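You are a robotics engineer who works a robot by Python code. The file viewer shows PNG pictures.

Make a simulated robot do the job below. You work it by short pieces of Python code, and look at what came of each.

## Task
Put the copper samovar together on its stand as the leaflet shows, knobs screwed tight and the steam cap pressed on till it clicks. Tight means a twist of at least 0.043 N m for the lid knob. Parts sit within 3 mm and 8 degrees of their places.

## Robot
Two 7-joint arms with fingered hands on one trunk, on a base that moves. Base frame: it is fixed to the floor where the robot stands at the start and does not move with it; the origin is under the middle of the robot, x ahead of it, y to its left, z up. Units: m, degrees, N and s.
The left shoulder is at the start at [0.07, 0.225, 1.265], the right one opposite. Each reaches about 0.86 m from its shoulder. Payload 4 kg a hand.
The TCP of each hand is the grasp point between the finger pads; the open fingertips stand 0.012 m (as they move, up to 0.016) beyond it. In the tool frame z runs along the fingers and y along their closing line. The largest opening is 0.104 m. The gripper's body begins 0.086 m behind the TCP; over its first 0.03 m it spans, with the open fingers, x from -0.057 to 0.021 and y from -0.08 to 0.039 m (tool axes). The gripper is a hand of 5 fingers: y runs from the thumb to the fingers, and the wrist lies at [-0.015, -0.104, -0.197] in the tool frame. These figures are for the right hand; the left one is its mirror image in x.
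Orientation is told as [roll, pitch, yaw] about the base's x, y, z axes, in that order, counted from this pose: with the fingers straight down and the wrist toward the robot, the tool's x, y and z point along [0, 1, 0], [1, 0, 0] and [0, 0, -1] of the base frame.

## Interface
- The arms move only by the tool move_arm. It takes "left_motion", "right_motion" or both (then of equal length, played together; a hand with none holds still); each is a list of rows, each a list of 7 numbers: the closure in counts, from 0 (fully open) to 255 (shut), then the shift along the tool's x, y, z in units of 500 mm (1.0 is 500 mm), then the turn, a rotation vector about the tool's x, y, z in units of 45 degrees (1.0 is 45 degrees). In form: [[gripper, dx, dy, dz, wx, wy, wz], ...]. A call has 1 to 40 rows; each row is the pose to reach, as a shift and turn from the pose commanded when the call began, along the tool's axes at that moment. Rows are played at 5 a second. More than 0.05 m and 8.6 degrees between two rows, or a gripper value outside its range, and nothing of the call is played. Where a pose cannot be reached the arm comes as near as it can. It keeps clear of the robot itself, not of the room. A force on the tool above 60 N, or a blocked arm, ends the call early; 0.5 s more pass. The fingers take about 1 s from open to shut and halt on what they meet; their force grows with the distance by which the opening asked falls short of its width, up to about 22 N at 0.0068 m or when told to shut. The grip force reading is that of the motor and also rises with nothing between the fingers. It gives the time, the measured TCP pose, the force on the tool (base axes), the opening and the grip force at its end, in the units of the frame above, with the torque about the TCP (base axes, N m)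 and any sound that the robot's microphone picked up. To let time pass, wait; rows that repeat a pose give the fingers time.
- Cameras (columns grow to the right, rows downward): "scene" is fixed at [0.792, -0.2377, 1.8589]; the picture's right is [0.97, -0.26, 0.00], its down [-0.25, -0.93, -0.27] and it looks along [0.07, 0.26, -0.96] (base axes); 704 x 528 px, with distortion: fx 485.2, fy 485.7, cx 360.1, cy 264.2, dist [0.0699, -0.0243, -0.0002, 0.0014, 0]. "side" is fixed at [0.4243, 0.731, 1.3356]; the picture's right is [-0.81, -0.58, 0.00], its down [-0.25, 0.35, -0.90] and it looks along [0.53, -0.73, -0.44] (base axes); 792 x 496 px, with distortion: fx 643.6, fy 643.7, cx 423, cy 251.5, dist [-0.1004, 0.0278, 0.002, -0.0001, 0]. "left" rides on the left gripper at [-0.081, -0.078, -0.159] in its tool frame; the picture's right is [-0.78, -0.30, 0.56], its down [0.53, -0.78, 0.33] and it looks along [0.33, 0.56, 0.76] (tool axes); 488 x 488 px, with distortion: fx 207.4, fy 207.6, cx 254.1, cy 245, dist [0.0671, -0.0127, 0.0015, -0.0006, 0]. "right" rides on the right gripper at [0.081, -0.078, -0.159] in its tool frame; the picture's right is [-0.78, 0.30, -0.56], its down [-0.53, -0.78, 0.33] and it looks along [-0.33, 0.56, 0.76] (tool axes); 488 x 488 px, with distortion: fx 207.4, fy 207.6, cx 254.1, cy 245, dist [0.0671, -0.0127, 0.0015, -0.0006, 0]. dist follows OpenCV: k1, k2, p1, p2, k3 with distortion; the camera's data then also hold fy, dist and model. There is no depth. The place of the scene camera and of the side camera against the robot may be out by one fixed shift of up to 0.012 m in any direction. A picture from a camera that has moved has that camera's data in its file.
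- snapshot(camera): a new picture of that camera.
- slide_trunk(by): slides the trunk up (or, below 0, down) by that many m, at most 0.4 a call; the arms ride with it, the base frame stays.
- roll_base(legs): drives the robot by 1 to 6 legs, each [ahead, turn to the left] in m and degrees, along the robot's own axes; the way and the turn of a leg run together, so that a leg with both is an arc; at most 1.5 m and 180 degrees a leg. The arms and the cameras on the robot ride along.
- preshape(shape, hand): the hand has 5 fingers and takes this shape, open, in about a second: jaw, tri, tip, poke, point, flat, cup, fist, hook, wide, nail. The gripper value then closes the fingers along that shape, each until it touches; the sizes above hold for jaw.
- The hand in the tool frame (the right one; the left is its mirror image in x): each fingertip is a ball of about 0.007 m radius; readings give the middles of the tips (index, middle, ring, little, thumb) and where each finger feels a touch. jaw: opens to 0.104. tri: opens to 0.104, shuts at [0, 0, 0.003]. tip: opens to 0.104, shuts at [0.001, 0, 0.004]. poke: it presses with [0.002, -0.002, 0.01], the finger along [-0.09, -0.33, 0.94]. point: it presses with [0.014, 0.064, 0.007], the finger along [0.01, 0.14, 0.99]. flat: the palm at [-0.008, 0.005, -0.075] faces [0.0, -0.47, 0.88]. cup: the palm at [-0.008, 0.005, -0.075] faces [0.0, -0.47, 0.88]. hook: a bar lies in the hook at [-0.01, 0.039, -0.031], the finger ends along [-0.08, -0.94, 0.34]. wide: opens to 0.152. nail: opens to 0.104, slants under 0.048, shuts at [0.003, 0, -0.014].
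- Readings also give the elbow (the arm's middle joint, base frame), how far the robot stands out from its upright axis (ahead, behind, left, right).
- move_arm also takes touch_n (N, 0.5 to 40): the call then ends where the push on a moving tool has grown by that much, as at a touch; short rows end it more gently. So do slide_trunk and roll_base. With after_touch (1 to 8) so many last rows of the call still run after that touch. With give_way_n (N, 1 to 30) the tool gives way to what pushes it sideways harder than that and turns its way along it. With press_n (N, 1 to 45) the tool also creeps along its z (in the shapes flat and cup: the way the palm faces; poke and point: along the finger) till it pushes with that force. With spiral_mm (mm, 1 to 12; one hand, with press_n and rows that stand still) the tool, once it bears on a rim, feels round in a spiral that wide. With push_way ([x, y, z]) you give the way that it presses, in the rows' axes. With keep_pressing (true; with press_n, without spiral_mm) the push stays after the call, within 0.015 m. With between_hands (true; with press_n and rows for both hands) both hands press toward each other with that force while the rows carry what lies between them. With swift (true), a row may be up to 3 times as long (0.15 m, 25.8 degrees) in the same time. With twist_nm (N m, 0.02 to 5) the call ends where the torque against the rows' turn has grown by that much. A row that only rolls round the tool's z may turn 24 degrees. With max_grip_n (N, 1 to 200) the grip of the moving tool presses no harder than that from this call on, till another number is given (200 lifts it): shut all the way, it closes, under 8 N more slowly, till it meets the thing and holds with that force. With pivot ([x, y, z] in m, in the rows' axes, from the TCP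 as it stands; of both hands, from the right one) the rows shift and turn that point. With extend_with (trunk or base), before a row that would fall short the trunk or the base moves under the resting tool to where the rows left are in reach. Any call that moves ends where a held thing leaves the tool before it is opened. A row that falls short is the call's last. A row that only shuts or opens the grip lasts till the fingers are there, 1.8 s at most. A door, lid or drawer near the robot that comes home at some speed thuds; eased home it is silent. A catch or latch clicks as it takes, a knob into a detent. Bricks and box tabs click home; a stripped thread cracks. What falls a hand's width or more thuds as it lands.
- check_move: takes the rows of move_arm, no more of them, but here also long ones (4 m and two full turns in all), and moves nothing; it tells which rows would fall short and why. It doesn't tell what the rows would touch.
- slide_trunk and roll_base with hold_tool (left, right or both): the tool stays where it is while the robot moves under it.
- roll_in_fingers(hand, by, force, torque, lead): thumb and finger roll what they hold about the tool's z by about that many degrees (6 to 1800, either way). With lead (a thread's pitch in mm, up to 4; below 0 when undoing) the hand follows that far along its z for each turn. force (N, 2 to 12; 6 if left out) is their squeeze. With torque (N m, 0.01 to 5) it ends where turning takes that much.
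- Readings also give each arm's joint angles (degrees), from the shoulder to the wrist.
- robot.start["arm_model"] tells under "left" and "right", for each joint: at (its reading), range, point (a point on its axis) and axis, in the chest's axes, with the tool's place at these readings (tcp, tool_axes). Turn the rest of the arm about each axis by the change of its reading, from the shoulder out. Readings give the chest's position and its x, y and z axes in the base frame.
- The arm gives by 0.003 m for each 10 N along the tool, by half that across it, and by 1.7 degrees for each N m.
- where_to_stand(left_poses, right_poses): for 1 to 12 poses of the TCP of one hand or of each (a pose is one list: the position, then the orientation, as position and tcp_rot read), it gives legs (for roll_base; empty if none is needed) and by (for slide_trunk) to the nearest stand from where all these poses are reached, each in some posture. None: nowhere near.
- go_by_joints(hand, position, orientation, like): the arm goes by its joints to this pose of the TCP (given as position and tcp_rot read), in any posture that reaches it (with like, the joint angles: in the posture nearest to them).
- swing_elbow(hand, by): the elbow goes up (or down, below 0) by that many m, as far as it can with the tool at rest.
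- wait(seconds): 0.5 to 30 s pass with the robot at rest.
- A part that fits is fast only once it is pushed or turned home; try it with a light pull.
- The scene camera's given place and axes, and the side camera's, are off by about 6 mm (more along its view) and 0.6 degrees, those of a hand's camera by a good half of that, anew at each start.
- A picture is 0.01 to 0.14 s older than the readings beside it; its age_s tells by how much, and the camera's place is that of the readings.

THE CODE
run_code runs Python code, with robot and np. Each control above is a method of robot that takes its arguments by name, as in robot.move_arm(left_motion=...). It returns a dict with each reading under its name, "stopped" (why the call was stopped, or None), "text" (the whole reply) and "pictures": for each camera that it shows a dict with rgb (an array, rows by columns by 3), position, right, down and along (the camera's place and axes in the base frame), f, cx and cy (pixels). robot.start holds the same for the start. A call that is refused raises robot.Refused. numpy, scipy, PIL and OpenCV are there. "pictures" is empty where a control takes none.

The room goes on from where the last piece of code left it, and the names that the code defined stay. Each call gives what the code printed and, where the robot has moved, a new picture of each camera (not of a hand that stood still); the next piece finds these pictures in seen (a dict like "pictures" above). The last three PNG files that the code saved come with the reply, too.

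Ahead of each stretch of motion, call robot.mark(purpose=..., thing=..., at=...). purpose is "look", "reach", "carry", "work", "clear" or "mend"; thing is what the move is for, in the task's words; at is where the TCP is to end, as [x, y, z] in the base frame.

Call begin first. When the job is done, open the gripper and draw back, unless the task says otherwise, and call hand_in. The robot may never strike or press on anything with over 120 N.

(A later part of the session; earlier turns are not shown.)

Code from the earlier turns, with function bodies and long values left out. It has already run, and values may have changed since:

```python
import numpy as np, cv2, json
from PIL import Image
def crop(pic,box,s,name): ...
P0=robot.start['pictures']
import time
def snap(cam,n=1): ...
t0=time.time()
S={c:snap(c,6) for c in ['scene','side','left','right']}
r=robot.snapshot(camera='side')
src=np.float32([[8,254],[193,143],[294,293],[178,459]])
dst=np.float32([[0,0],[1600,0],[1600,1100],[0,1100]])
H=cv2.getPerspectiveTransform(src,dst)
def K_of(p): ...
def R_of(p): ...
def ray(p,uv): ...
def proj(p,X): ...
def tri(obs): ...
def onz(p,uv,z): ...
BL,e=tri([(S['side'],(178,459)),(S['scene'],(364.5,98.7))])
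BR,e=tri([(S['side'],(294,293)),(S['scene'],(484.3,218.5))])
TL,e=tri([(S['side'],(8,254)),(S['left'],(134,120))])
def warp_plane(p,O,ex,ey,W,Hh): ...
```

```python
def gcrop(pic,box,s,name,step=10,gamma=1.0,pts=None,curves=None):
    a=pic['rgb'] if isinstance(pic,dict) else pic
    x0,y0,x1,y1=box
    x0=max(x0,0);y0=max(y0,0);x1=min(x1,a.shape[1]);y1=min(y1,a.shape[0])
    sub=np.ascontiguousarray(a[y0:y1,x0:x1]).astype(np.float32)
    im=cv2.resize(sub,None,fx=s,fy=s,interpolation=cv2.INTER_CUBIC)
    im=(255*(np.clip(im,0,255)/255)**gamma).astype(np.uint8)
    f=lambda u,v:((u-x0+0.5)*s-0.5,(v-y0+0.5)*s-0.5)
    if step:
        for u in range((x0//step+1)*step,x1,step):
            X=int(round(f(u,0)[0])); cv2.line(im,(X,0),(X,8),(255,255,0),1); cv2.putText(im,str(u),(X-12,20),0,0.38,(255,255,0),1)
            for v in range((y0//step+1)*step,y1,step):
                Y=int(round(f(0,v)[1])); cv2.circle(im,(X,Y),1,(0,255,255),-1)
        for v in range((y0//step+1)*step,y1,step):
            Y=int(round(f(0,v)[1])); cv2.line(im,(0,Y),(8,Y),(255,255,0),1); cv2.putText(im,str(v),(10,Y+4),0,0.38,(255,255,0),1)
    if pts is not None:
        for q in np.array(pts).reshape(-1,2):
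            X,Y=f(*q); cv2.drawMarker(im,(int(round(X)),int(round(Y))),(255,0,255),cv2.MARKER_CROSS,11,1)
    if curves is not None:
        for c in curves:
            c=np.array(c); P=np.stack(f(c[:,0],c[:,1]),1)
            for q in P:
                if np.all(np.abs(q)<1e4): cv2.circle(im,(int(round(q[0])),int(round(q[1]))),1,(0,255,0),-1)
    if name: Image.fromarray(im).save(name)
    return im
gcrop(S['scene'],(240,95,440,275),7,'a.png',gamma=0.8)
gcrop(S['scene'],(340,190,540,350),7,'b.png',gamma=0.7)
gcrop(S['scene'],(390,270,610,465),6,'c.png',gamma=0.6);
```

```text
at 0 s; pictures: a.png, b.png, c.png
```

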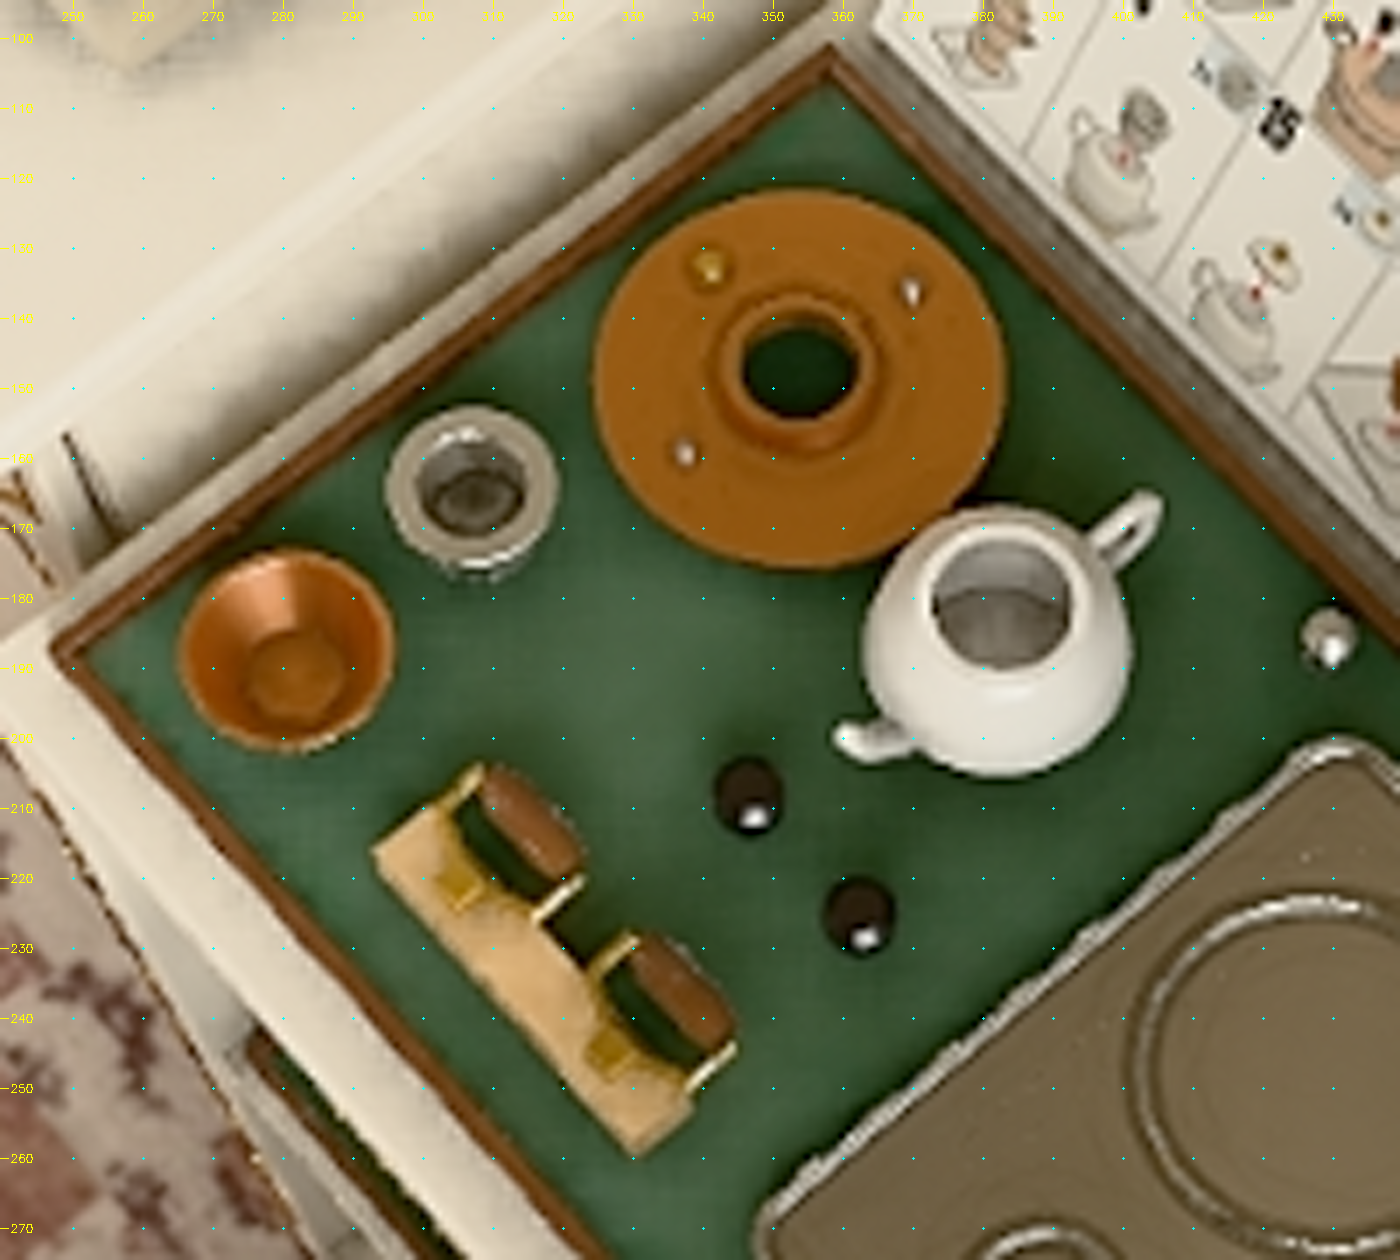

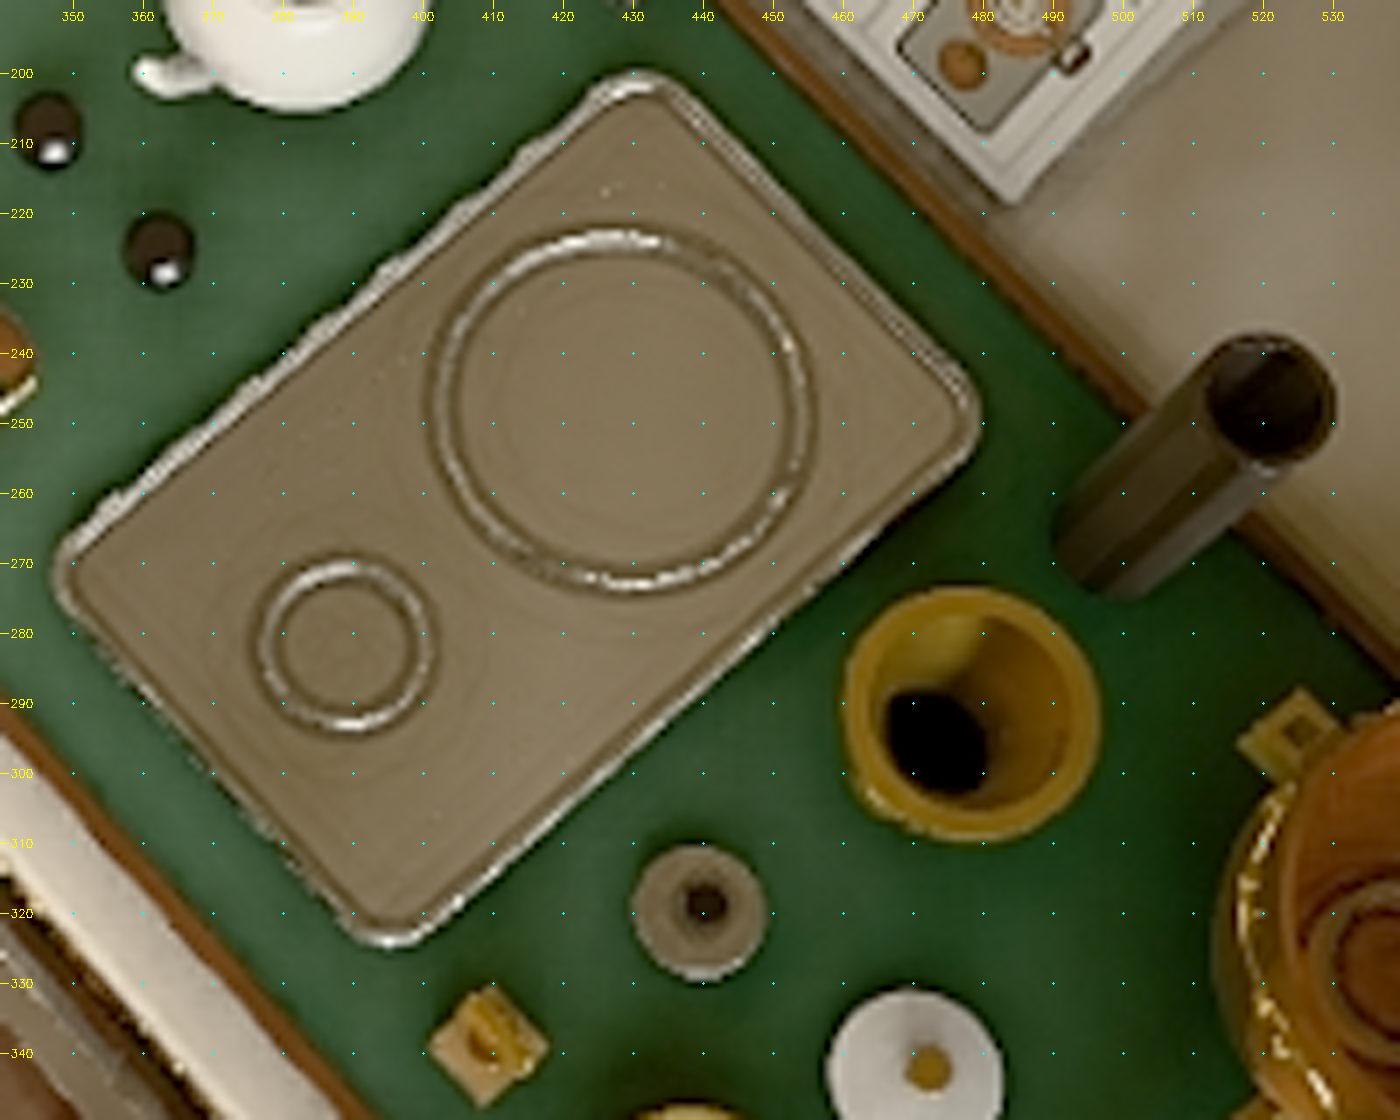

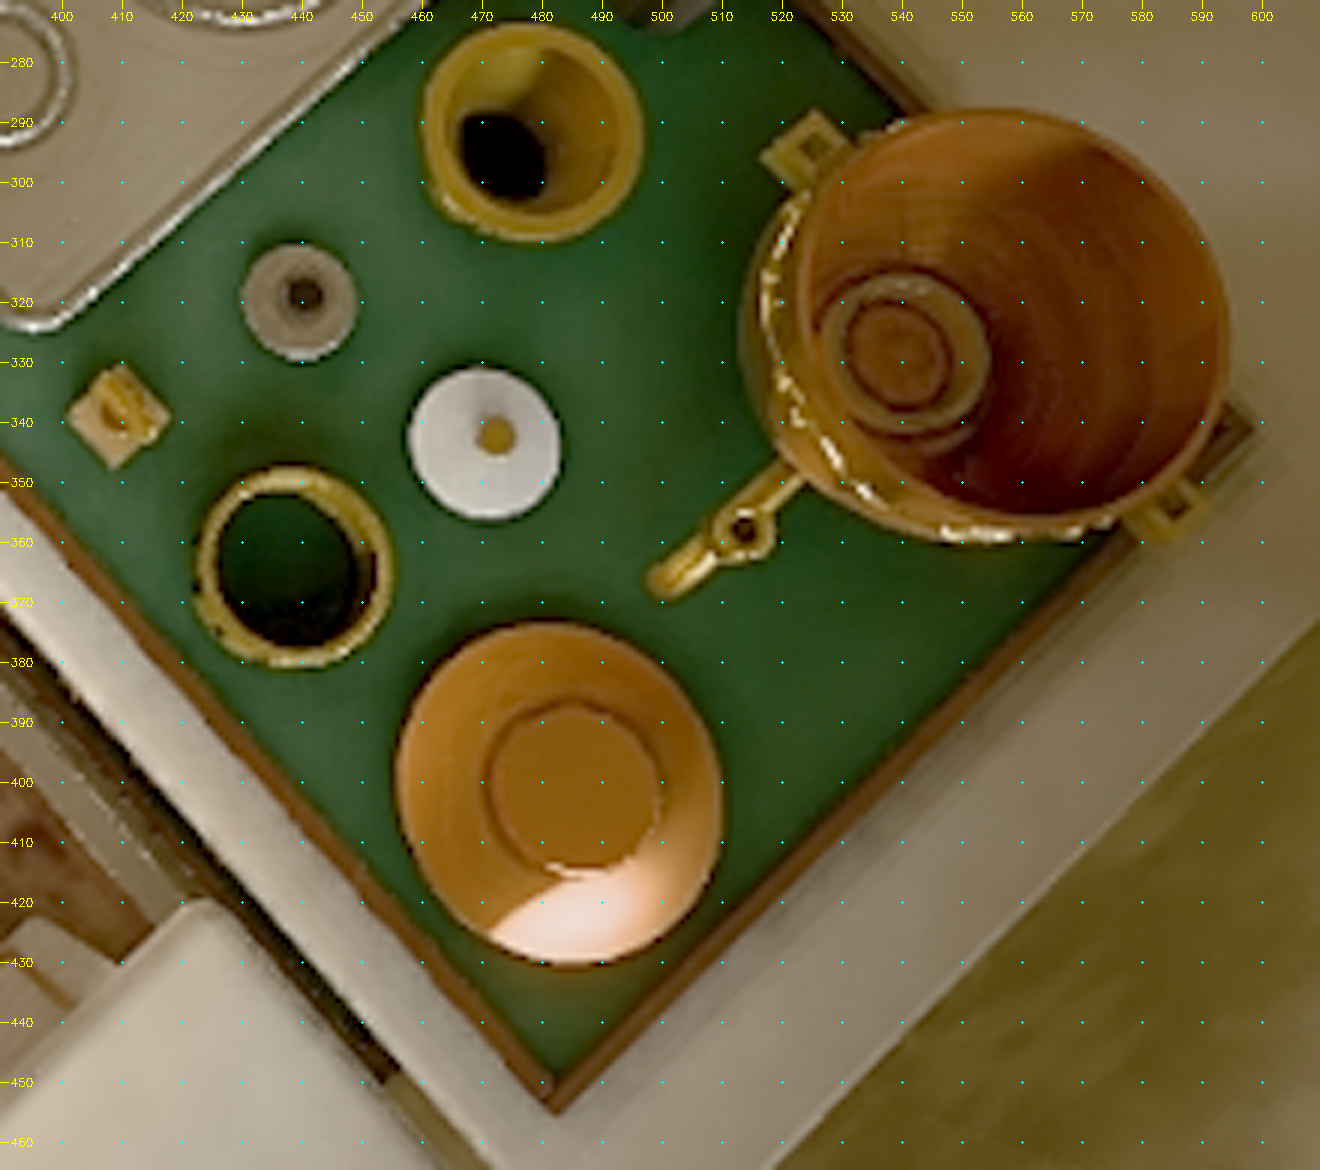

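```python
gcrop(S['side'],(315,160,530,290),7,'a.png',gamma=0.7)
gcrop(S['side'],(275,265,500,425),7,'b.png',gamma=0.8)
gcrop(S['side'],(185,370,500,496),5,'c.png',gamma=0.8);
```

```text
at 0 s; pictures: a.png, b.png, c.png
```

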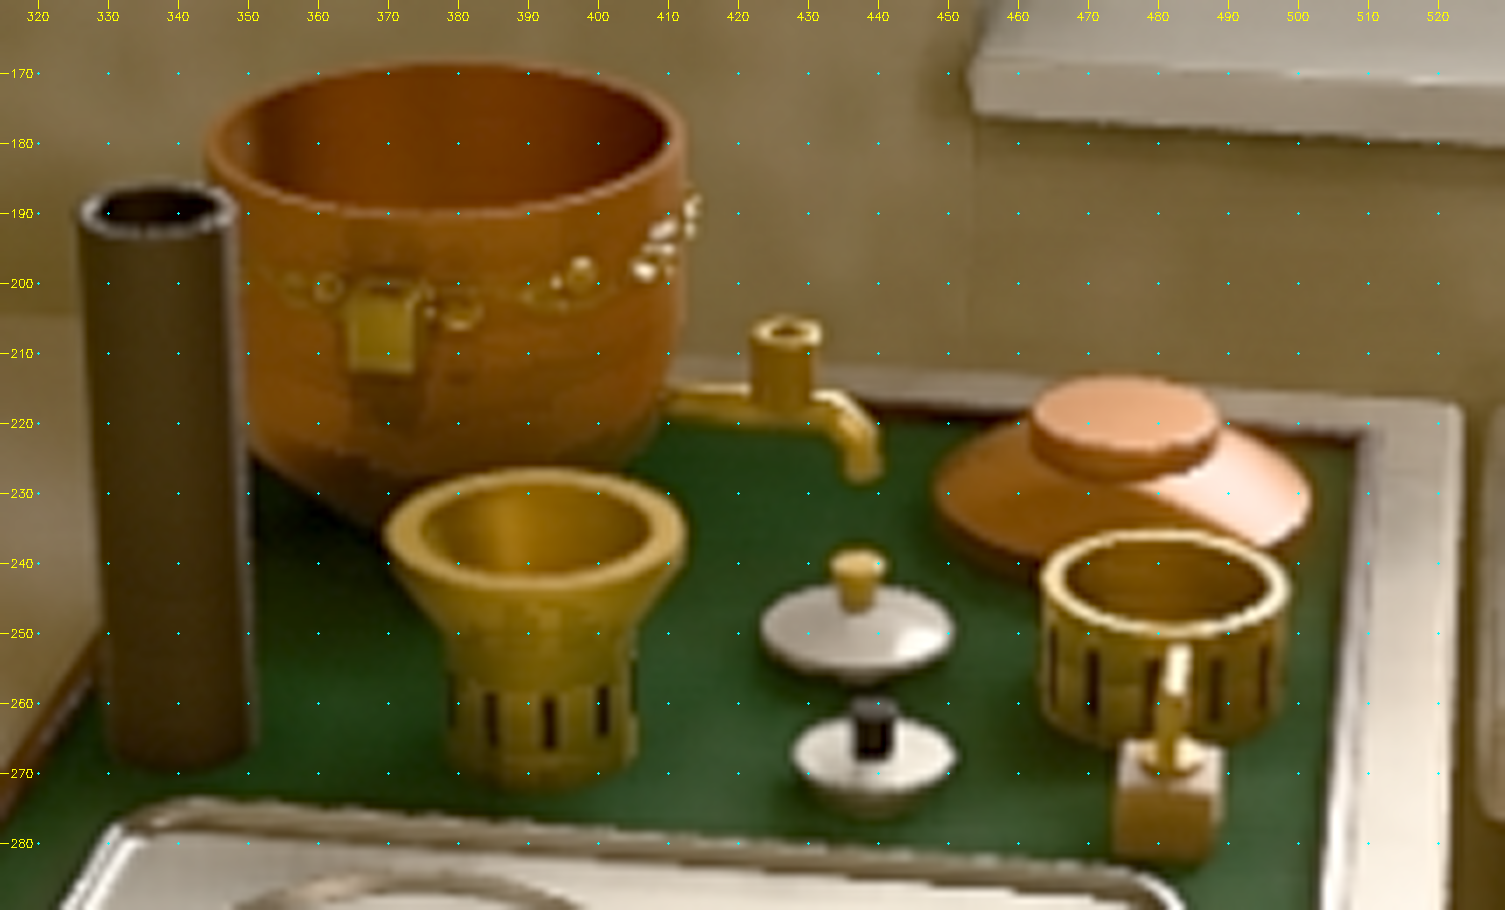

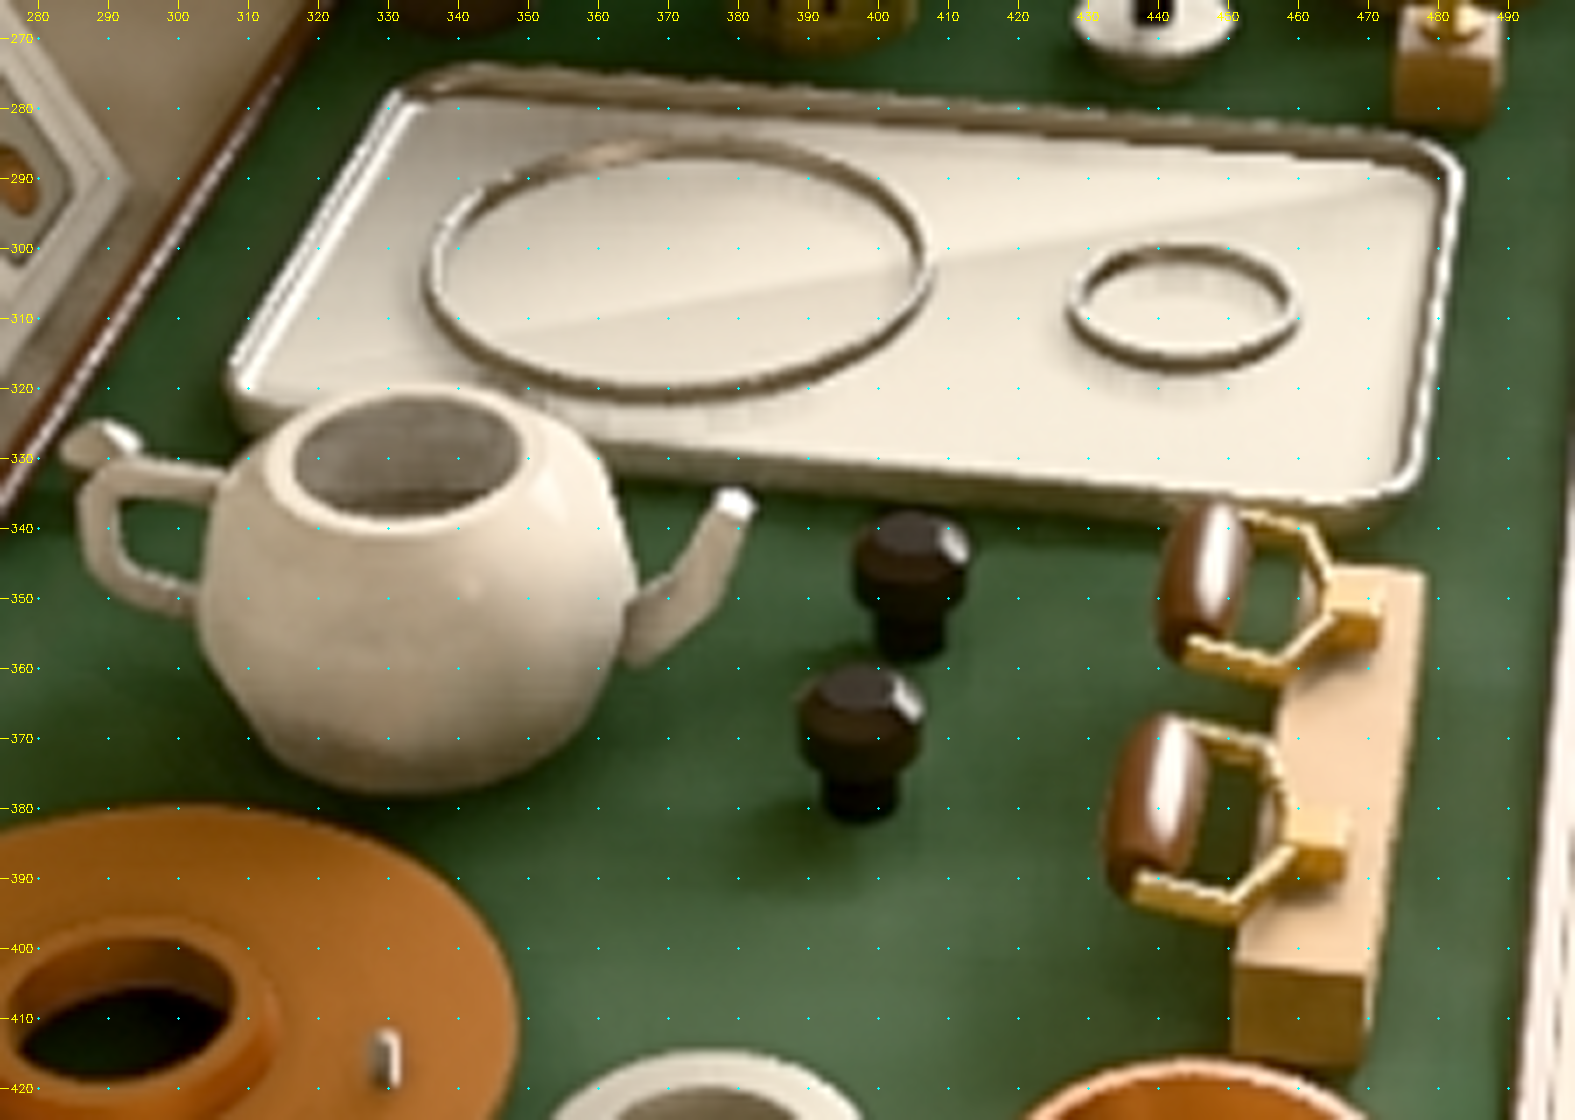

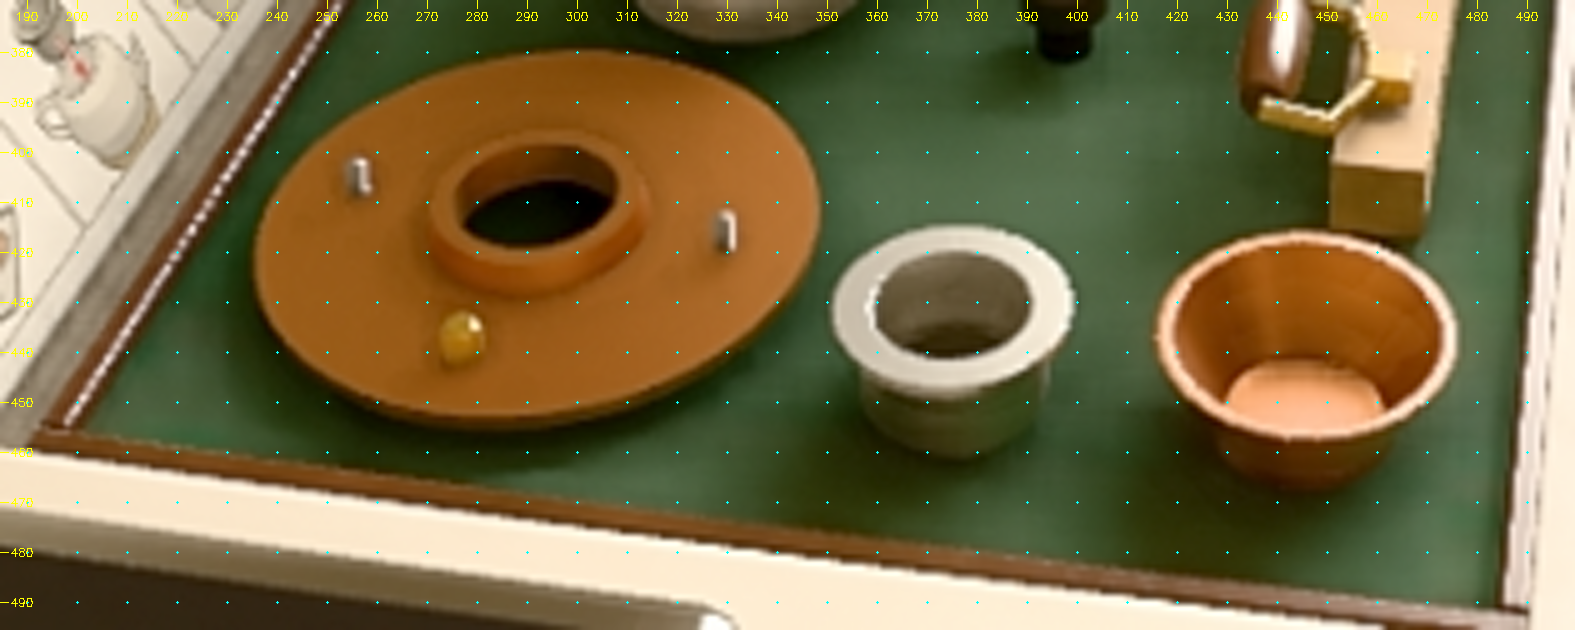

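```python
PT={
'studA':{'scene':(369.6,135.3),'side':(256.3,401.8)},
'studB':{'scene':(337.3,158.7),'side':(329.7,412.5)},
'vent':{'scene':(340.9,132.3),'side':(276.9,436.5)},
'knob1':{'scene':(346.3,207.3),'side':(397.3,362.6)},
'knob2':{'scene':(362.2,224.2),'side':(404.6,341)},
'tlidk':{'scene':(472.2,342.3),'side':(437.2,240.2)},
'dampk':{'scene':(440.5,318.8),'side':(439.3,261)},
'tap':{'scene':(513.8,358),'side':(427,206.8)},
'spout':{'scene':(360.5,199.8),'side':(379.5,336.5)},
'blkL':{'scene':(292.7,216.2),'side':(469.5,403.7)},
'blkR':{'scene':(330.3,259.8),'side':(478,346.5)},
'matFR':{'scene':(482.3,455.5),'side':(511,218.5)},
'pipe':{'scene':(521,246.5),'side':(337.2,189.7)},
'body':{'scene':(558.3,322.3),'side':(378.2,179.3)},
'crown':{'scene':(478.3,291.6),'side':(391.3,235)},
'neck':{'scene':(439,363.8),'side':(481,242.8)},
'foot':{'scene':(485.6,401.3),'side':(475.4,218.6)},
'bigring':{'scene':(428.5,248),'side':(371.5,302)},
'smallring':{'scene':(388.9,281.8),'side':(443.5,308)},
'pot':{'scene':(382.5,180.5),'side':(332.8,329.8)},
'strainer':{'scene':(307,164),'side':(375.2,430.8)},
'bowl':{'scene':(280.5,187.3),'side':(445.8,436.5)},
'cap':{'scene':(429.3,185.3),'side':(289.5,327.5)},
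'lug':{'scene':(525.2,294.3),'side':(369.5,200.3)},
'key':{'scene':(412,337.3),'side':(482.8,255)},
}
X0={}
for k,o in PT.items():
    X0[k],e=tri([(S[c],uv) for c,uv in o.items()]); print(k,X0[k],e)
for n,uv in dict(FL=(246.5,187.3),BL=(358.3,100.5),FR=(482.3,455.5),BR=(598.5,341),tFL=(235,190),tFR=(495,488),tBR=(683,299),sill=(424,420),sill2=(312,527),sill3=(507,509)).items():
    print(n,onz(S['scene'],uv,0.79))
```

```text
studA [0.9681 0.3381 0.82  ] [0.0028, 0.0028]
studB [0.8787 0.299  0.8208] [0.0025, 0.0025]
vent [0.9036 0.3647 0.8172] [0.0037, 0.0037]
knob1 [0.8692 0.1743 0.8262] [0.0011, 0.0011]
knob2 [0.8937 0.1259 0.8251] [0.0011, 0.0011]
tlidk [ 1.0513 -0.1876  0.8217] [0.0013, 0.0013]
dampk [ 1.0025 -0.1229  0.8182] [0.0009, 0.0009]
tap [ 1.1124 -0.24    0.8587] [0.0014, 0.0014]
spout [0.9016 0.1718 0.8543] [0.0016, 0.0016]
blkL [0.7466 0.1865 0.8226] [0.0007, 0.0007]
blkR [0.8055 0.0668 0.8175] [0.0009, 0.0009]
matFR [ 1.0052 -0.4035  0.8037] [0.0047, 0.0047]
pipe [ 1.1695 -0.0424  0.9433] [0.0019, 0.0019]
body [ 1.2013 -0.1973  0.9105] [0.001, 0.001]
crown [ 1.0878 -0.093   0.8578] [0.0005, 0.0005]
neck [ 0.9692 -0.2123  0.8293] [0.0014, 0.0014]
foot [ 1.0382 -0.3063  0.8287] [0.0023, 0.0023]
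bigring [1.0271 0.0395 0.8023] [0.0005, 0.0005]
smallring [ 0.9192 -0.0128  0.803 ] [0.0003, 0.0003]
pot [0.9602 0.2015 0.8586] [0.0022, 0.0022]
strainer [0.8064 0.2994 0.8299] [0.0027, 0.0027]
bowl [0.7347 0.259  0.8293] [0.002, 0.002]
cap [1.0708 0.1824 0.8108] [0.0018, 0.0018]
lug [ 1.1653 -0.1273  0.8961] [0.0012, 0.0012]
key [ 0.9283 -0.1474  0.8419] [0.0003, 0.0003]
FL [0.6564 0.2996 0.79  ]
BL [0.9736 0.4569 0.79  ]
FR [ 1.0036 -0.4075  0.79  ]
BR [ 1.3193 -0.252   0.79  ]
tFL [0.6288 0.2997 0.79  ]
tFR [ 1.0079 -0.4701  0.79  ]
tBR [ 1.528  -0.2121  0.79  ]
sill [ 0.9095 -0.3128  0.79  ]
sill2 [ 0.6387 -0.4439  0.79  ]
sill3 [ 1.0178 -0.511   0.79  ]
at 0 s; pictures: none, as the robot has not moved
```

```python
gcrop(S['scene'],(0,280,520,528),3,'a.png',step=20,gamma=0.6)
gcrop(S['side'],(480,130,792,496),3.5,'b.png',step=20,gamma=0.7)
gcrop(S['scene'],(400,0,704,280),4,'c.png',step=20,gamma=0.7);
```

```text
at 0 s; pictures: a.png, b.png, c.png
```

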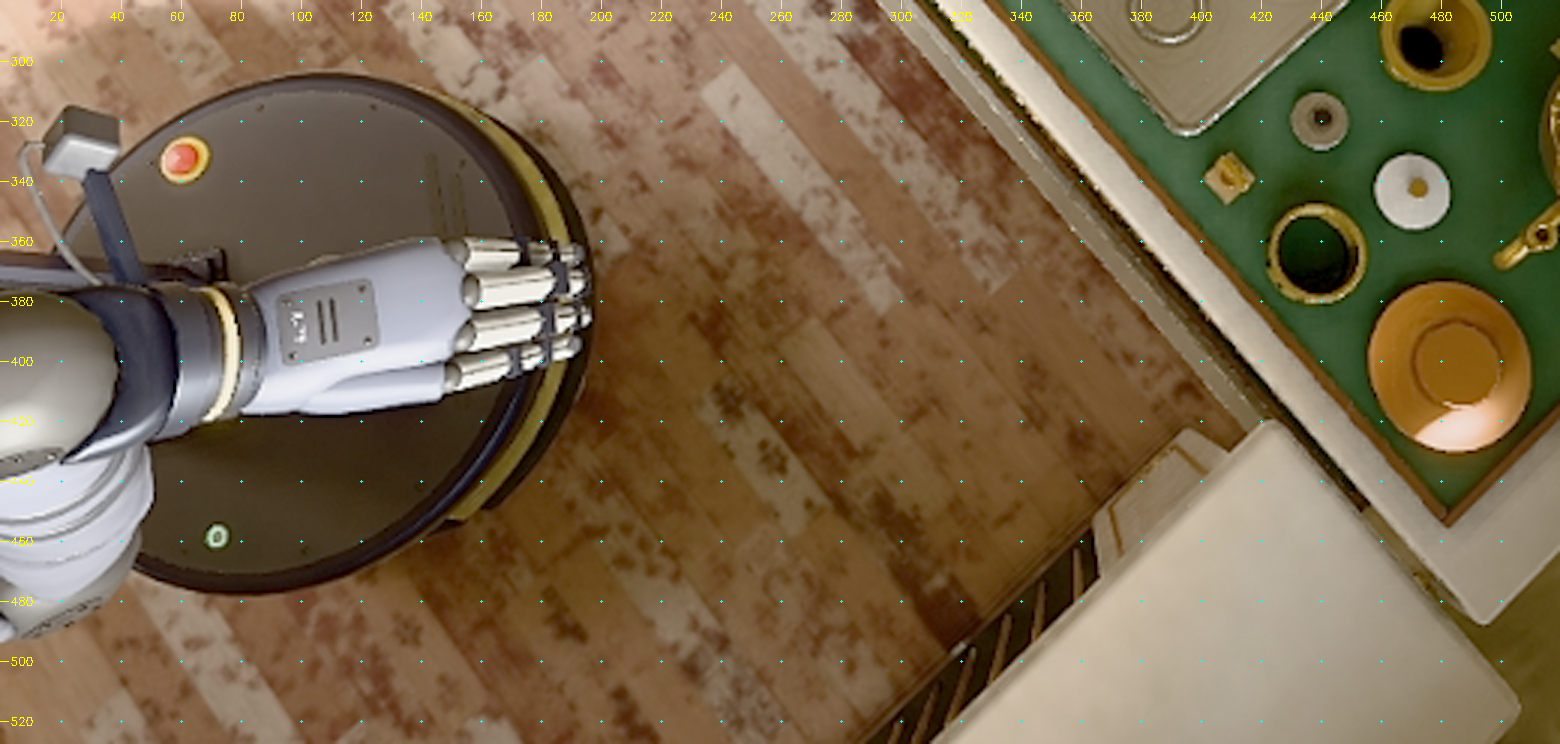

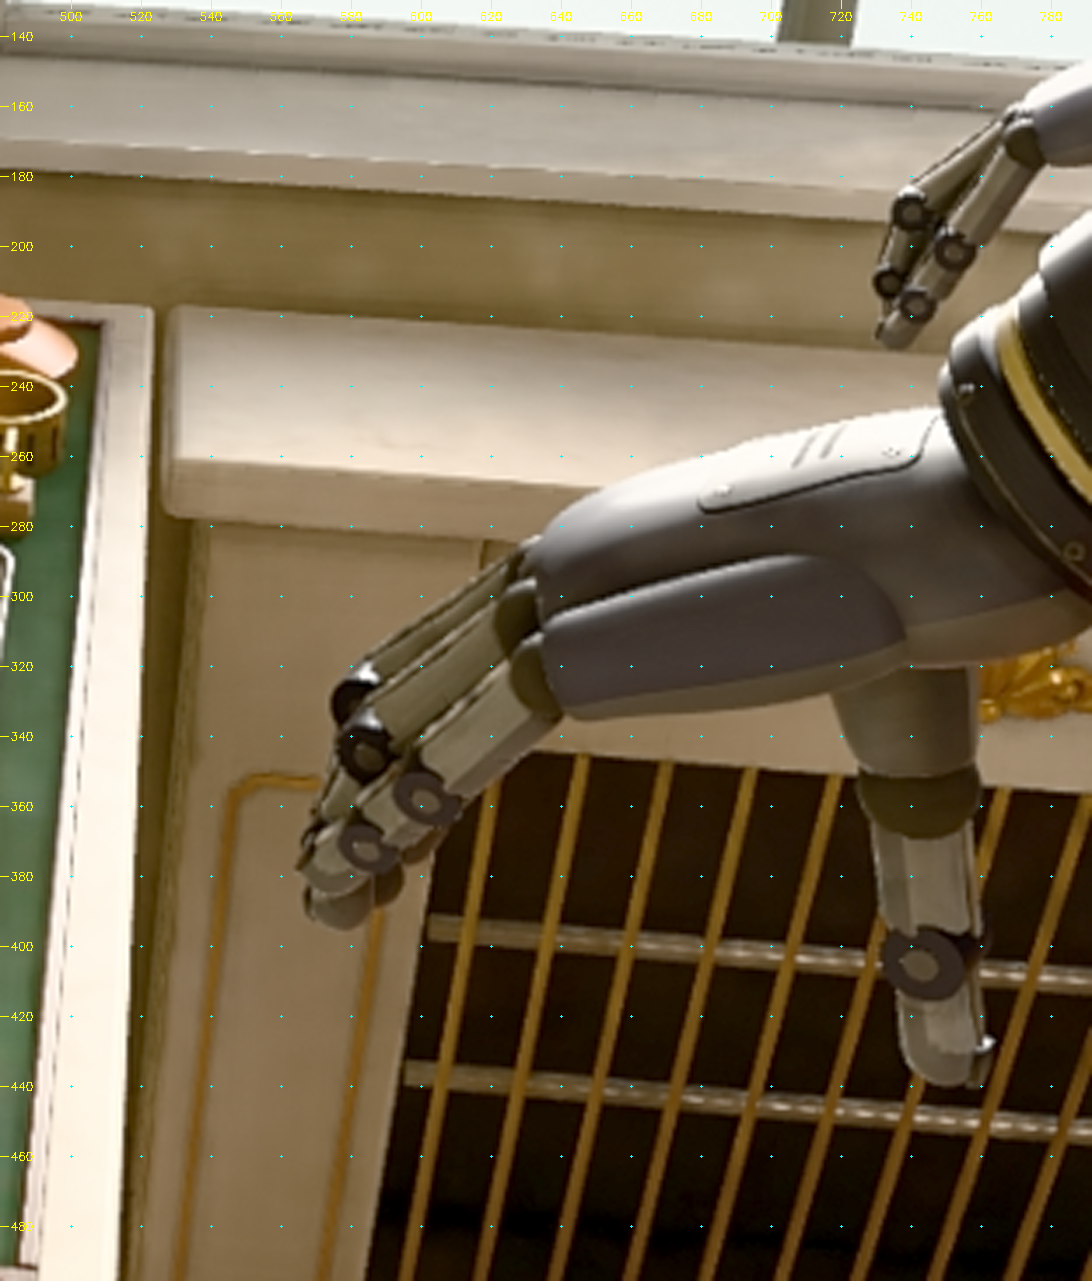

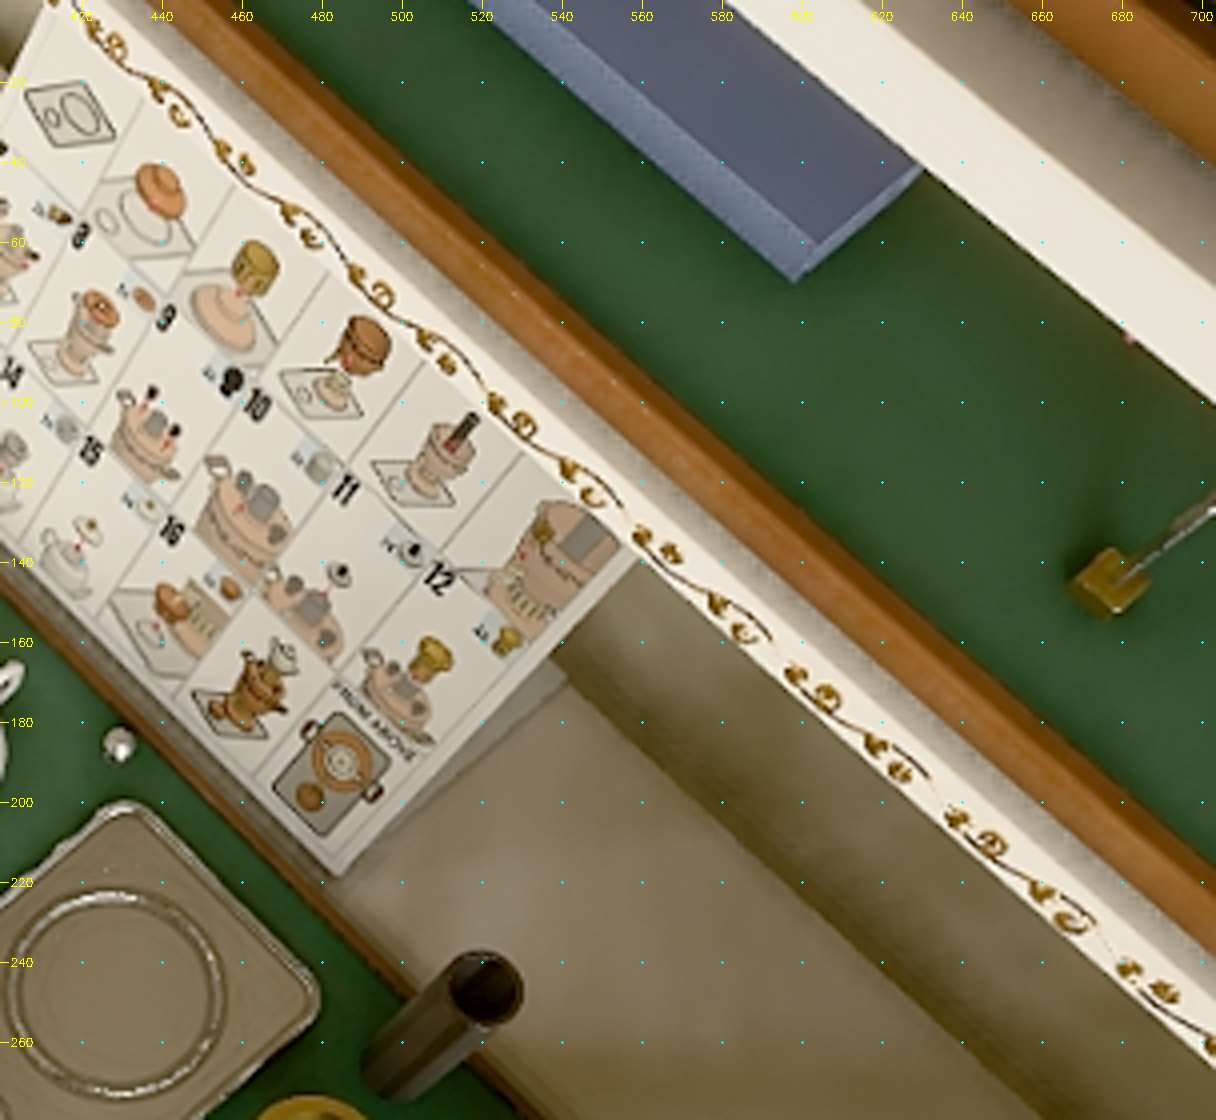

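```python
from scipy.spatial.transform import Rotation as Rot, Slerp
from scipy.optimize import least_squares
TH=26.2
C0=np.array([1.0271,0.0395,0.])
def Rz(a): return Rot.from_euler('z',a,degrees=True).as_matrix()
def toT(X): return (np.array(X,float)-C0)@Rz(TH)
def fromT(x): return np.array(x,float)@Rz(TH).T+C0
for k,X in X0.items(): print(k,toT(X))
X,e=tri([(S['scene'],(423,419.5)),(S['side'],(528,261))]);print('radiator corner',toT(X),e)
X,e=tri([(S['scene'],(507,515)),(S['side'],(530,217))]);print('radiator back',toT(X),e)
X,e=tri([(S['scene'],(596,465)),(S['side'],(454,170))]);print('sill',toT(X),e)
print('rad foot',toT(onz(S['scene'],(395,423),0)),toT(onz(S['scene'],(365,449),0)),toT(onz(S['scene'],(283,527),0)))
print('table front',toT(onz(S['scene'],(235,190),0.79)),toT(onz(S['scene'],(495,488),0.79)))
X,e=tri([(S['scene'],(245,165)),(S['left'],(285,234))]);print('cab corner',toT(X),e)
print('robot',toT([0,0,0]),'scene cam',toT(S['scene']['position']),'side',toT(S['side']['position']))
for uv in [(560,141),(660,226),(440,28)]:
    print([toT(onz(S['scene'],uv,z)) for z in (1.25,1.35,1.45)])
AM=robot.start['arm_model']
R0=np.array([[0,1,0],[1,0,0],[0,0,-1.]]).T
def fk_chest(hand,q,full=False):
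    m=AM[hand];R=np.eye(3);t=np.zeros(3);pts=[]
    for i in range(7):
        a=np.array(m['axis'][i]);a/=np.linalg.norm(a);p=np.array(m['point'][i])
        pts.append(R@p+t)
        Ri=Rot.from_rotvec(a*np.radians(q[i]-m['at'][i])).as_matrix()
        t=R@(p-Ri@p)+t;R=R@Ri
    P=R@np.array(m['tcp'])+t;Rt=R@np.array(m['tool_axes']).T
    return (P,Rt,pts) if full else (P,Rt)
for h in ['left','right']:
    print(h,fk_chest(h,[0,0,0,2,0,0,0],True))
```

```text
studA [0.0789 0.294  0.82  ]
studB [-0.0186  0.2983  0.8208]
vent [0.0328 0.3463 0.8172]
knob1 [-0.0822  0.1906  0.8262]
knob2 [-0.0816  0.1364  0.8251]
tlidk [-0.0785 -0.2145  0.8217]
dampk [-0.0938 -0.1349  0.8182]
tap [-0.0469 -0.2884  0.8587]
spout [-0.0542  0.1741  0.8543]
blkL [-0.1867  0.2558  0.8226]
blkR [-0.1868  0.1223  0.8175]
matFR [-0.2152 -0.3878  0.8037]
pipe [ 0.0916 -0.1363  0.9433]
body [ 0.0518 -0.2894  0.9105]
crown [-0.0041 -0.1457  0.8578]
neck [-0.1631 -0.2004  0.8293]
foot [-0.1427 -0.3152  0.8287]
bigring [0.0001 0.     0.8023]
smallring [-0.1199  0.0007  0.803 ]
pot [0.0115 0.1748 0.8586]
strainer [-0.0833  0.3306  0.8299]
bowl [-0.1655  0.3261  0.8293]
cap [0.1023 0.1089 0.8108]
lug [ 0.0504 -0.2107  0.8961]
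key [-0.1712 -0.1241  0.8419]
radiator corner [-0.256  -0.2649  0.7669] [0.0044, 0.0044]
radiator back [-0.2544 -0.5067  0.7613] [0.0027, 0.0027]
sill [-0.0734 -0.5235  0.8588] [0.0031, 0.0031]
rad foot [-0.2939 -0.2911  0.    ] [-0.4333 -0.2849  0.    ] [-0.8048 -0.2836  0.    ]
table front [-0.2425  0.4093  0.79  ] [-0.2422 -0.4487  0.79  ]
cab corner [-0.1925  0.419   0.8339] [0.0021, 0.0021]
robot [-0.939  0.418  0.   ] scene cam [-0.3333 -0.1449  1.8589] side [-0.2356  0.8866  1.3356]
[array([ 0.0996, -0.0679,  1.25  ]), array([ 0.0285, -0.0805,  1.35  ]), array([-0.0426, -0.0932,  1.45  ])]
[array([ 0.1036, -0.2366,  1.25  ]), array([ 0.0318, -0.2215,  1.35  ]), array([-0.0399, -0.2065,  1.45  ])]
[array([0.1033, 0.175 , 1.25  ]), array([0.0316, 0.1225, 1.35  ]), array([-0.0401,  0.0699,  1.45  ])]
left (array([ 0.0532,  0.2099, -0.8619]), array([[ 0.0002,  0.8192, -0.5734],
       [ 1.    , -0.    ,  0.0003],
       [ 0.0002, -0.5734, -0.8192]]), [array([0.0698, 0.1548, 0.0001]), array([0.0698, 0.2248, 0.0001]), array([ 0.0698,  0.2248, -0.099 ]), array([ 0.0899,  0.2249, -0.3299]), array([ 0.0733,  0.2249, -0.4296]), array([ 0.0808,  0.225 , -0.6403]), array([ 0.0827,  0.2249, -0.6953])])
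right (array([ 0.0533, -0.21  , -0.8621]), array([[-0.0001,  0.8193, -0.5734],
       [ 1.    ,  0.0003,  0.0002],
       [ 0.0003, -0.5734, -0.8193]]), [array([ 0.0698, -0.1552,  0.0001]), array([ 0.0698, -0.2252,  0.    ]), array([ 0.0698, -0.2251, -0.099 ]), array([ 0.0898, -0.2251, -0.33  ]), array([ 0.0733, -0.2251, -0.4299]), array([ 0.0808, -0.2251, -0.6405]), array([ 0.0827, -0.2251, -0.6954])])
at 0 s; pictures: none, as the robot has not moved
```

```python
def rodr(a,t):
    K=np.array([[0,-a[2],a[1]],[a[2],0,-a[0]],[-a[1],a[0],0]]);return np.eye(3)+np.sin(t)*K+(1-np.cos(t))*K@K
AMx={h:dict(ax=[np.array(a)/np.linalg.norm(a) for a in AM[h]['axis']],pt=np.array(AM[h]['point']),at=np.array(AM[h]['at']),rg=np.array(AM[h]['range']),tcp=np.array(AM[h]['tcp']),Rt=Rot.from_matrix(np.array(AM[h]['tool_axes']).T).as_matrix()) for h in AM}
def fkJ(hand,q):
    m=AMx[hand];R=np.eye(3);t=np.zeros(3);pts=[];axs=[]
    for i in range(7):
        a=m['ax'][i];p=m['pt'][i];pts.append(R@p+t);axs.append(R@a)
        Ri=rodr(a,np.radians(q[i]-m['at'][i]));t=R@(p-Ri@p)+t;R=R@Ri
    P=R@m['tcp']+t;pts=np.array(pts);axs=np.array(axs)
    J=np.r_[np.cross(axs,P-pts).T,axs.T]
    return P,R@m['Rt'],J,pts
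def ik(hand,P,R,q0,iters=80):
    m=AMx[hand];q=np.array(q0,float);mid=m['rg'].mean(1);half=(m['rg'][:,1]-m['rg'][:,0])/2
    for it in range(iters):
        p,r,J,pts=fkJ(hand,q)
        e=np.r_[P-p,0.3*Rot.from_matrix(R@r.T).as_rotvec()];J=J.copy();J[3:]*=0.3
        Jp=J.T@np.linalg.inv(J@J.T+1e-4*np.eye(6))
        g=-((q-mid)/half)**5*0.25*(it<iters-15)
        dq=Jp@e+(np.eye(7)-Jp@J)@g
        dq*=min(1,0.3/(np.abs(dq).max()+1e-9))
        q=np.clip(q+np.degrees(dq),m['rg'][:,0],m['rg'][:,1])
    p,r,J,pts=fkJ(hand,q)
    err=np.linalg.norm(P-p)+0.3*Rot.from_matrix(R@r.T).magnitude()
    return q,err,np.min(np.minimum(q-m['rg'][:,0],m['rg'][:,1]-q)),pts
def Ry(a): return Rot.from_euler('y',a,degrees=True).as_matrix()
def Rx(a): return Rot.from_euler('x',a,degrees=True).as_matrix()
tasks=[('right','foot',(-.143,-.315,.825),0),('right','foot',(-.143,-.315,.825),30),('right','footP',(0,0,.83),30),('right','body',(.052,-.289,.88),0),('right','bodyP',(0,0,.97),0),
('right','pipe',(.092,-.136,.93),20),('right','pipeHi',(0,0,1.13),20),('right','key',(-.171,-.124,.835),0),('right','keyP',(-.1,0,.94),90),('right','tlidHi',(0,0,1.15),20),
('left','h',(-.15,.22,.835),0),('left','hP',(0,.11,.98),90),('left','h2P',(0,-.11,.98),-90),('right','h',(-.15,.22,.835),0),('right','hP',(0,.11,.98),90),('right','h2P',(0,-.11,.98),-90),
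('left','lid',(.03,.296,.815),-90),('left','lid',(.03,.296,.815),-45),('left','lidHi',(0,0,1.05),45),('left','lidHi',(0,0,1.05),0),('left','cap',(.102,.109,.80),0),('left','cap',(.102,.109,.80),-45),('left','pot',(.012,.175,.83),-90),('left','potHi',(0,0,1.13),0),('left','strHi',(0,0,1.18),-20),('left','bowl',(-.165,.326,.82),-45)]
for h,n,p,yaw in tasks:
    out=[]
    for zc in (1.265,1.33,1.39,1.44):
        P=np.array(p)-np.array([-0.565,0.04,zc])
        q,err,mg,pts=ik(h,P,Rz(yaw)@R0,[30,30,-10,90,20,-60,0])
        out.append('%5.0f%s'%(mg,'!' if err>0.002 else ' '))
        if zc==1.33: qq=q
    print(h,n,yaw,*out,qq.round())
```

```text
right foot 0    29     39     50     53  [-16.  35.  -2. 105.  25. -49.  13.]
right foot 30    37     47     58     63  [-11.  49. -10.  97.  61. -41. -26.]
right footP 30    41     38     35     31  [ 29.  15. -48.  77.  23. -52.  13.]
right body 0    49     52     48     46  [ 24.  29. -18.  78.  27. -58.  10.]
right bodyP 0    23     29     36     34  [ 38.  15. -52.  97.  10. -86.  52.]
right pipe 20    48     46     43     40  [ 39.  23. -36.  74.  35. -61.   5.]
right pipeHi 20    38     37     36     37  [ 77.  30. -75. 104.  52. -78.  52.]
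right key 0    17     28     39     43  [-10.  25. -29. 116.  -7. -65.  40.]
right keyP 90    43     49     51     47  [ 44.  31. -61.  95.  76. -65. -42.]
right tlidHi 20    38     37     36     37  [ 82.  30. -77. 104.  56. -78.  53.]
left h 0    20     30     42     43  [ -8.  25. -26. 114.  -3. -64.  37.]
left hP 90     0!     0!     2      8  [  39.  -23.  -13.   63.  -49. -115.   98.]
left h2P -90    21     19     15      8  [ 64.  -4. -70.  50.  83. -62. -47.]
right h 0    11     10      8      3  [ 28. -13. -76.  70. -12. -81.  78.]
right hP 90    33     31     28     24  [ 60.   8. -66.  63.  81. -66. -47.]
right h2P -90     0!     1      6     10  [  34.  -20.   -6.   74.  -53. -114.   86.]
left lid -90    37      5      0!     0! [  56.   14.  -34.    7.   79.  -75. -115.]
left lid -45    57     52     42     11  [ 30.  29. -31.  61.  66. -51. -48.]
left lidHi 45     0!     0!     4     11  [  49.  -13.  -49.   75.   -9. -115.   84.]
left lidHi 0    27     24     27     29  [ 64.  11. -74.  93.  29. -91.  72.]
left cap 0    31     26      0!     3! [ 43.   3. -52.  42.  10. -44.  45.]
left cap -45    34     23      1!     0! [ 49.   2. -45.  25.  64. -38. -45.]
left pot -90    44     42     20      0! [ 45.  19. -48.  46.  83. -68. -84.]
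left potHi 0    31     28     25     25  [ 87.  13. -87.  95.  51. -87.  82.]
left strHi -20    37     37     36     36  [ 91.  18. -83.  96.  60. -78.  60.]
left bowl -45    32     43     54     63  [ -8.  50. -21. 101.  63. -42. -33.]
at 0 s; pictures: none, as the robot has not moved
```

```python
def legs_end(legs,x=0,y=0,h=0):
    for L,a in legs:
        t=np.radians(a);c=L*(np.sinc(t/2/np.pi))
        x+=c*np.cos(np.radians(h)+t/2);y+=c*np.sin(np.radians(h)+t/2);h+=a
    return np.array([x,y,h])
goal=fromT([-0.565,0.042,0]);print(goal)
f=lambda z:legs_end([(0.10,z[0]),(z[1],0),(0.14,TH-z[0])])[:2]-goal[:2]
z=least_squares(f,[-25,0.3]).x
legs=[[0.10,float(z[0])],[float(z[1]),0.0],[0.14,float(TH-z[0])]];print(legs)
robot.mark(purpose='reach',thing='samovar foot',at=[float(v) for v in fromT([-0.094,-0.085,1.03])])
r=robot.roll_base(legs=legs);print(r['text']);LAST=r
```

```text
[ 0.5016 -0.1723  0.    ]
[[0.1, -28.270383342380846], [0.3075307728501099, 0.0], [0.14, 54.47038334238084]]
t: 6.1
left_position: [0.8005, 0.3415, 1.0518]
left_tcp_rot: [-0.1, 0.0, 26.8]
left_force: [-0.1, 0.2, -0.5]
left_torque: [0.01, 0.0, 0.02]
left_opening: 0.1038
left_gripper_force: 0.0
left_shape: jaw
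left_fingertips: [[-0.0057, 0.0585, 0.0032], [0.0112, 0.0596, 0.0044], [0.0285, 0.0598, -0.0004], [0.0423, 0.0564, -0.0197], [0.0, -0.059, 0.0019]]
left_joint angles: [23.1, 49.9, -6.5, 122.9, 45.4, -94.0, 28.6]
left_elbow: [0.4434, 0.3273, 1.0756]
right_position: [0.9836, -0.0713, 1.0295]
right_tcp_rot: [0.0, 0.0, 26.8]
right_force: [-0.2, -0.3, 0.0]
right_torque: [0.03, -0.03, 0.0]
right_opening: 0.1037
right_gripper_force: 0.1
right_shape: jaw
right_fingertips: [[0.0057, 0.0574, 0.0034], [-0.0114, 0.0589, 0.0041], [-0.0275, 0.0588, -0.0002], [-0.0439, 0.057, -0.0188], [0.0006, -0.0589, 0.002]]
right_joint angles: [21.4, -4.6, -15.2, 129.0, -9.3, -114.8, 9.6]
right_elbow: [0.7784, -0.2499, 0.9663]
trunk travel left (down, up): [-0.76, 0.18]
robot x, y, heading: [0.5054, -0.1709, 26.8]
stands out: [0.572, 0.27, 0.557, 0.308]
chest position: [0.5052, -0.1712, 1.2643]
chest axes: [[0.8919, 0.4522, -0.0003], [-0.4522, 0.8919, 0.0], [0.0003, 0.0001, 1.0]]
at 6 s; pictures: scene, right, left, side
```

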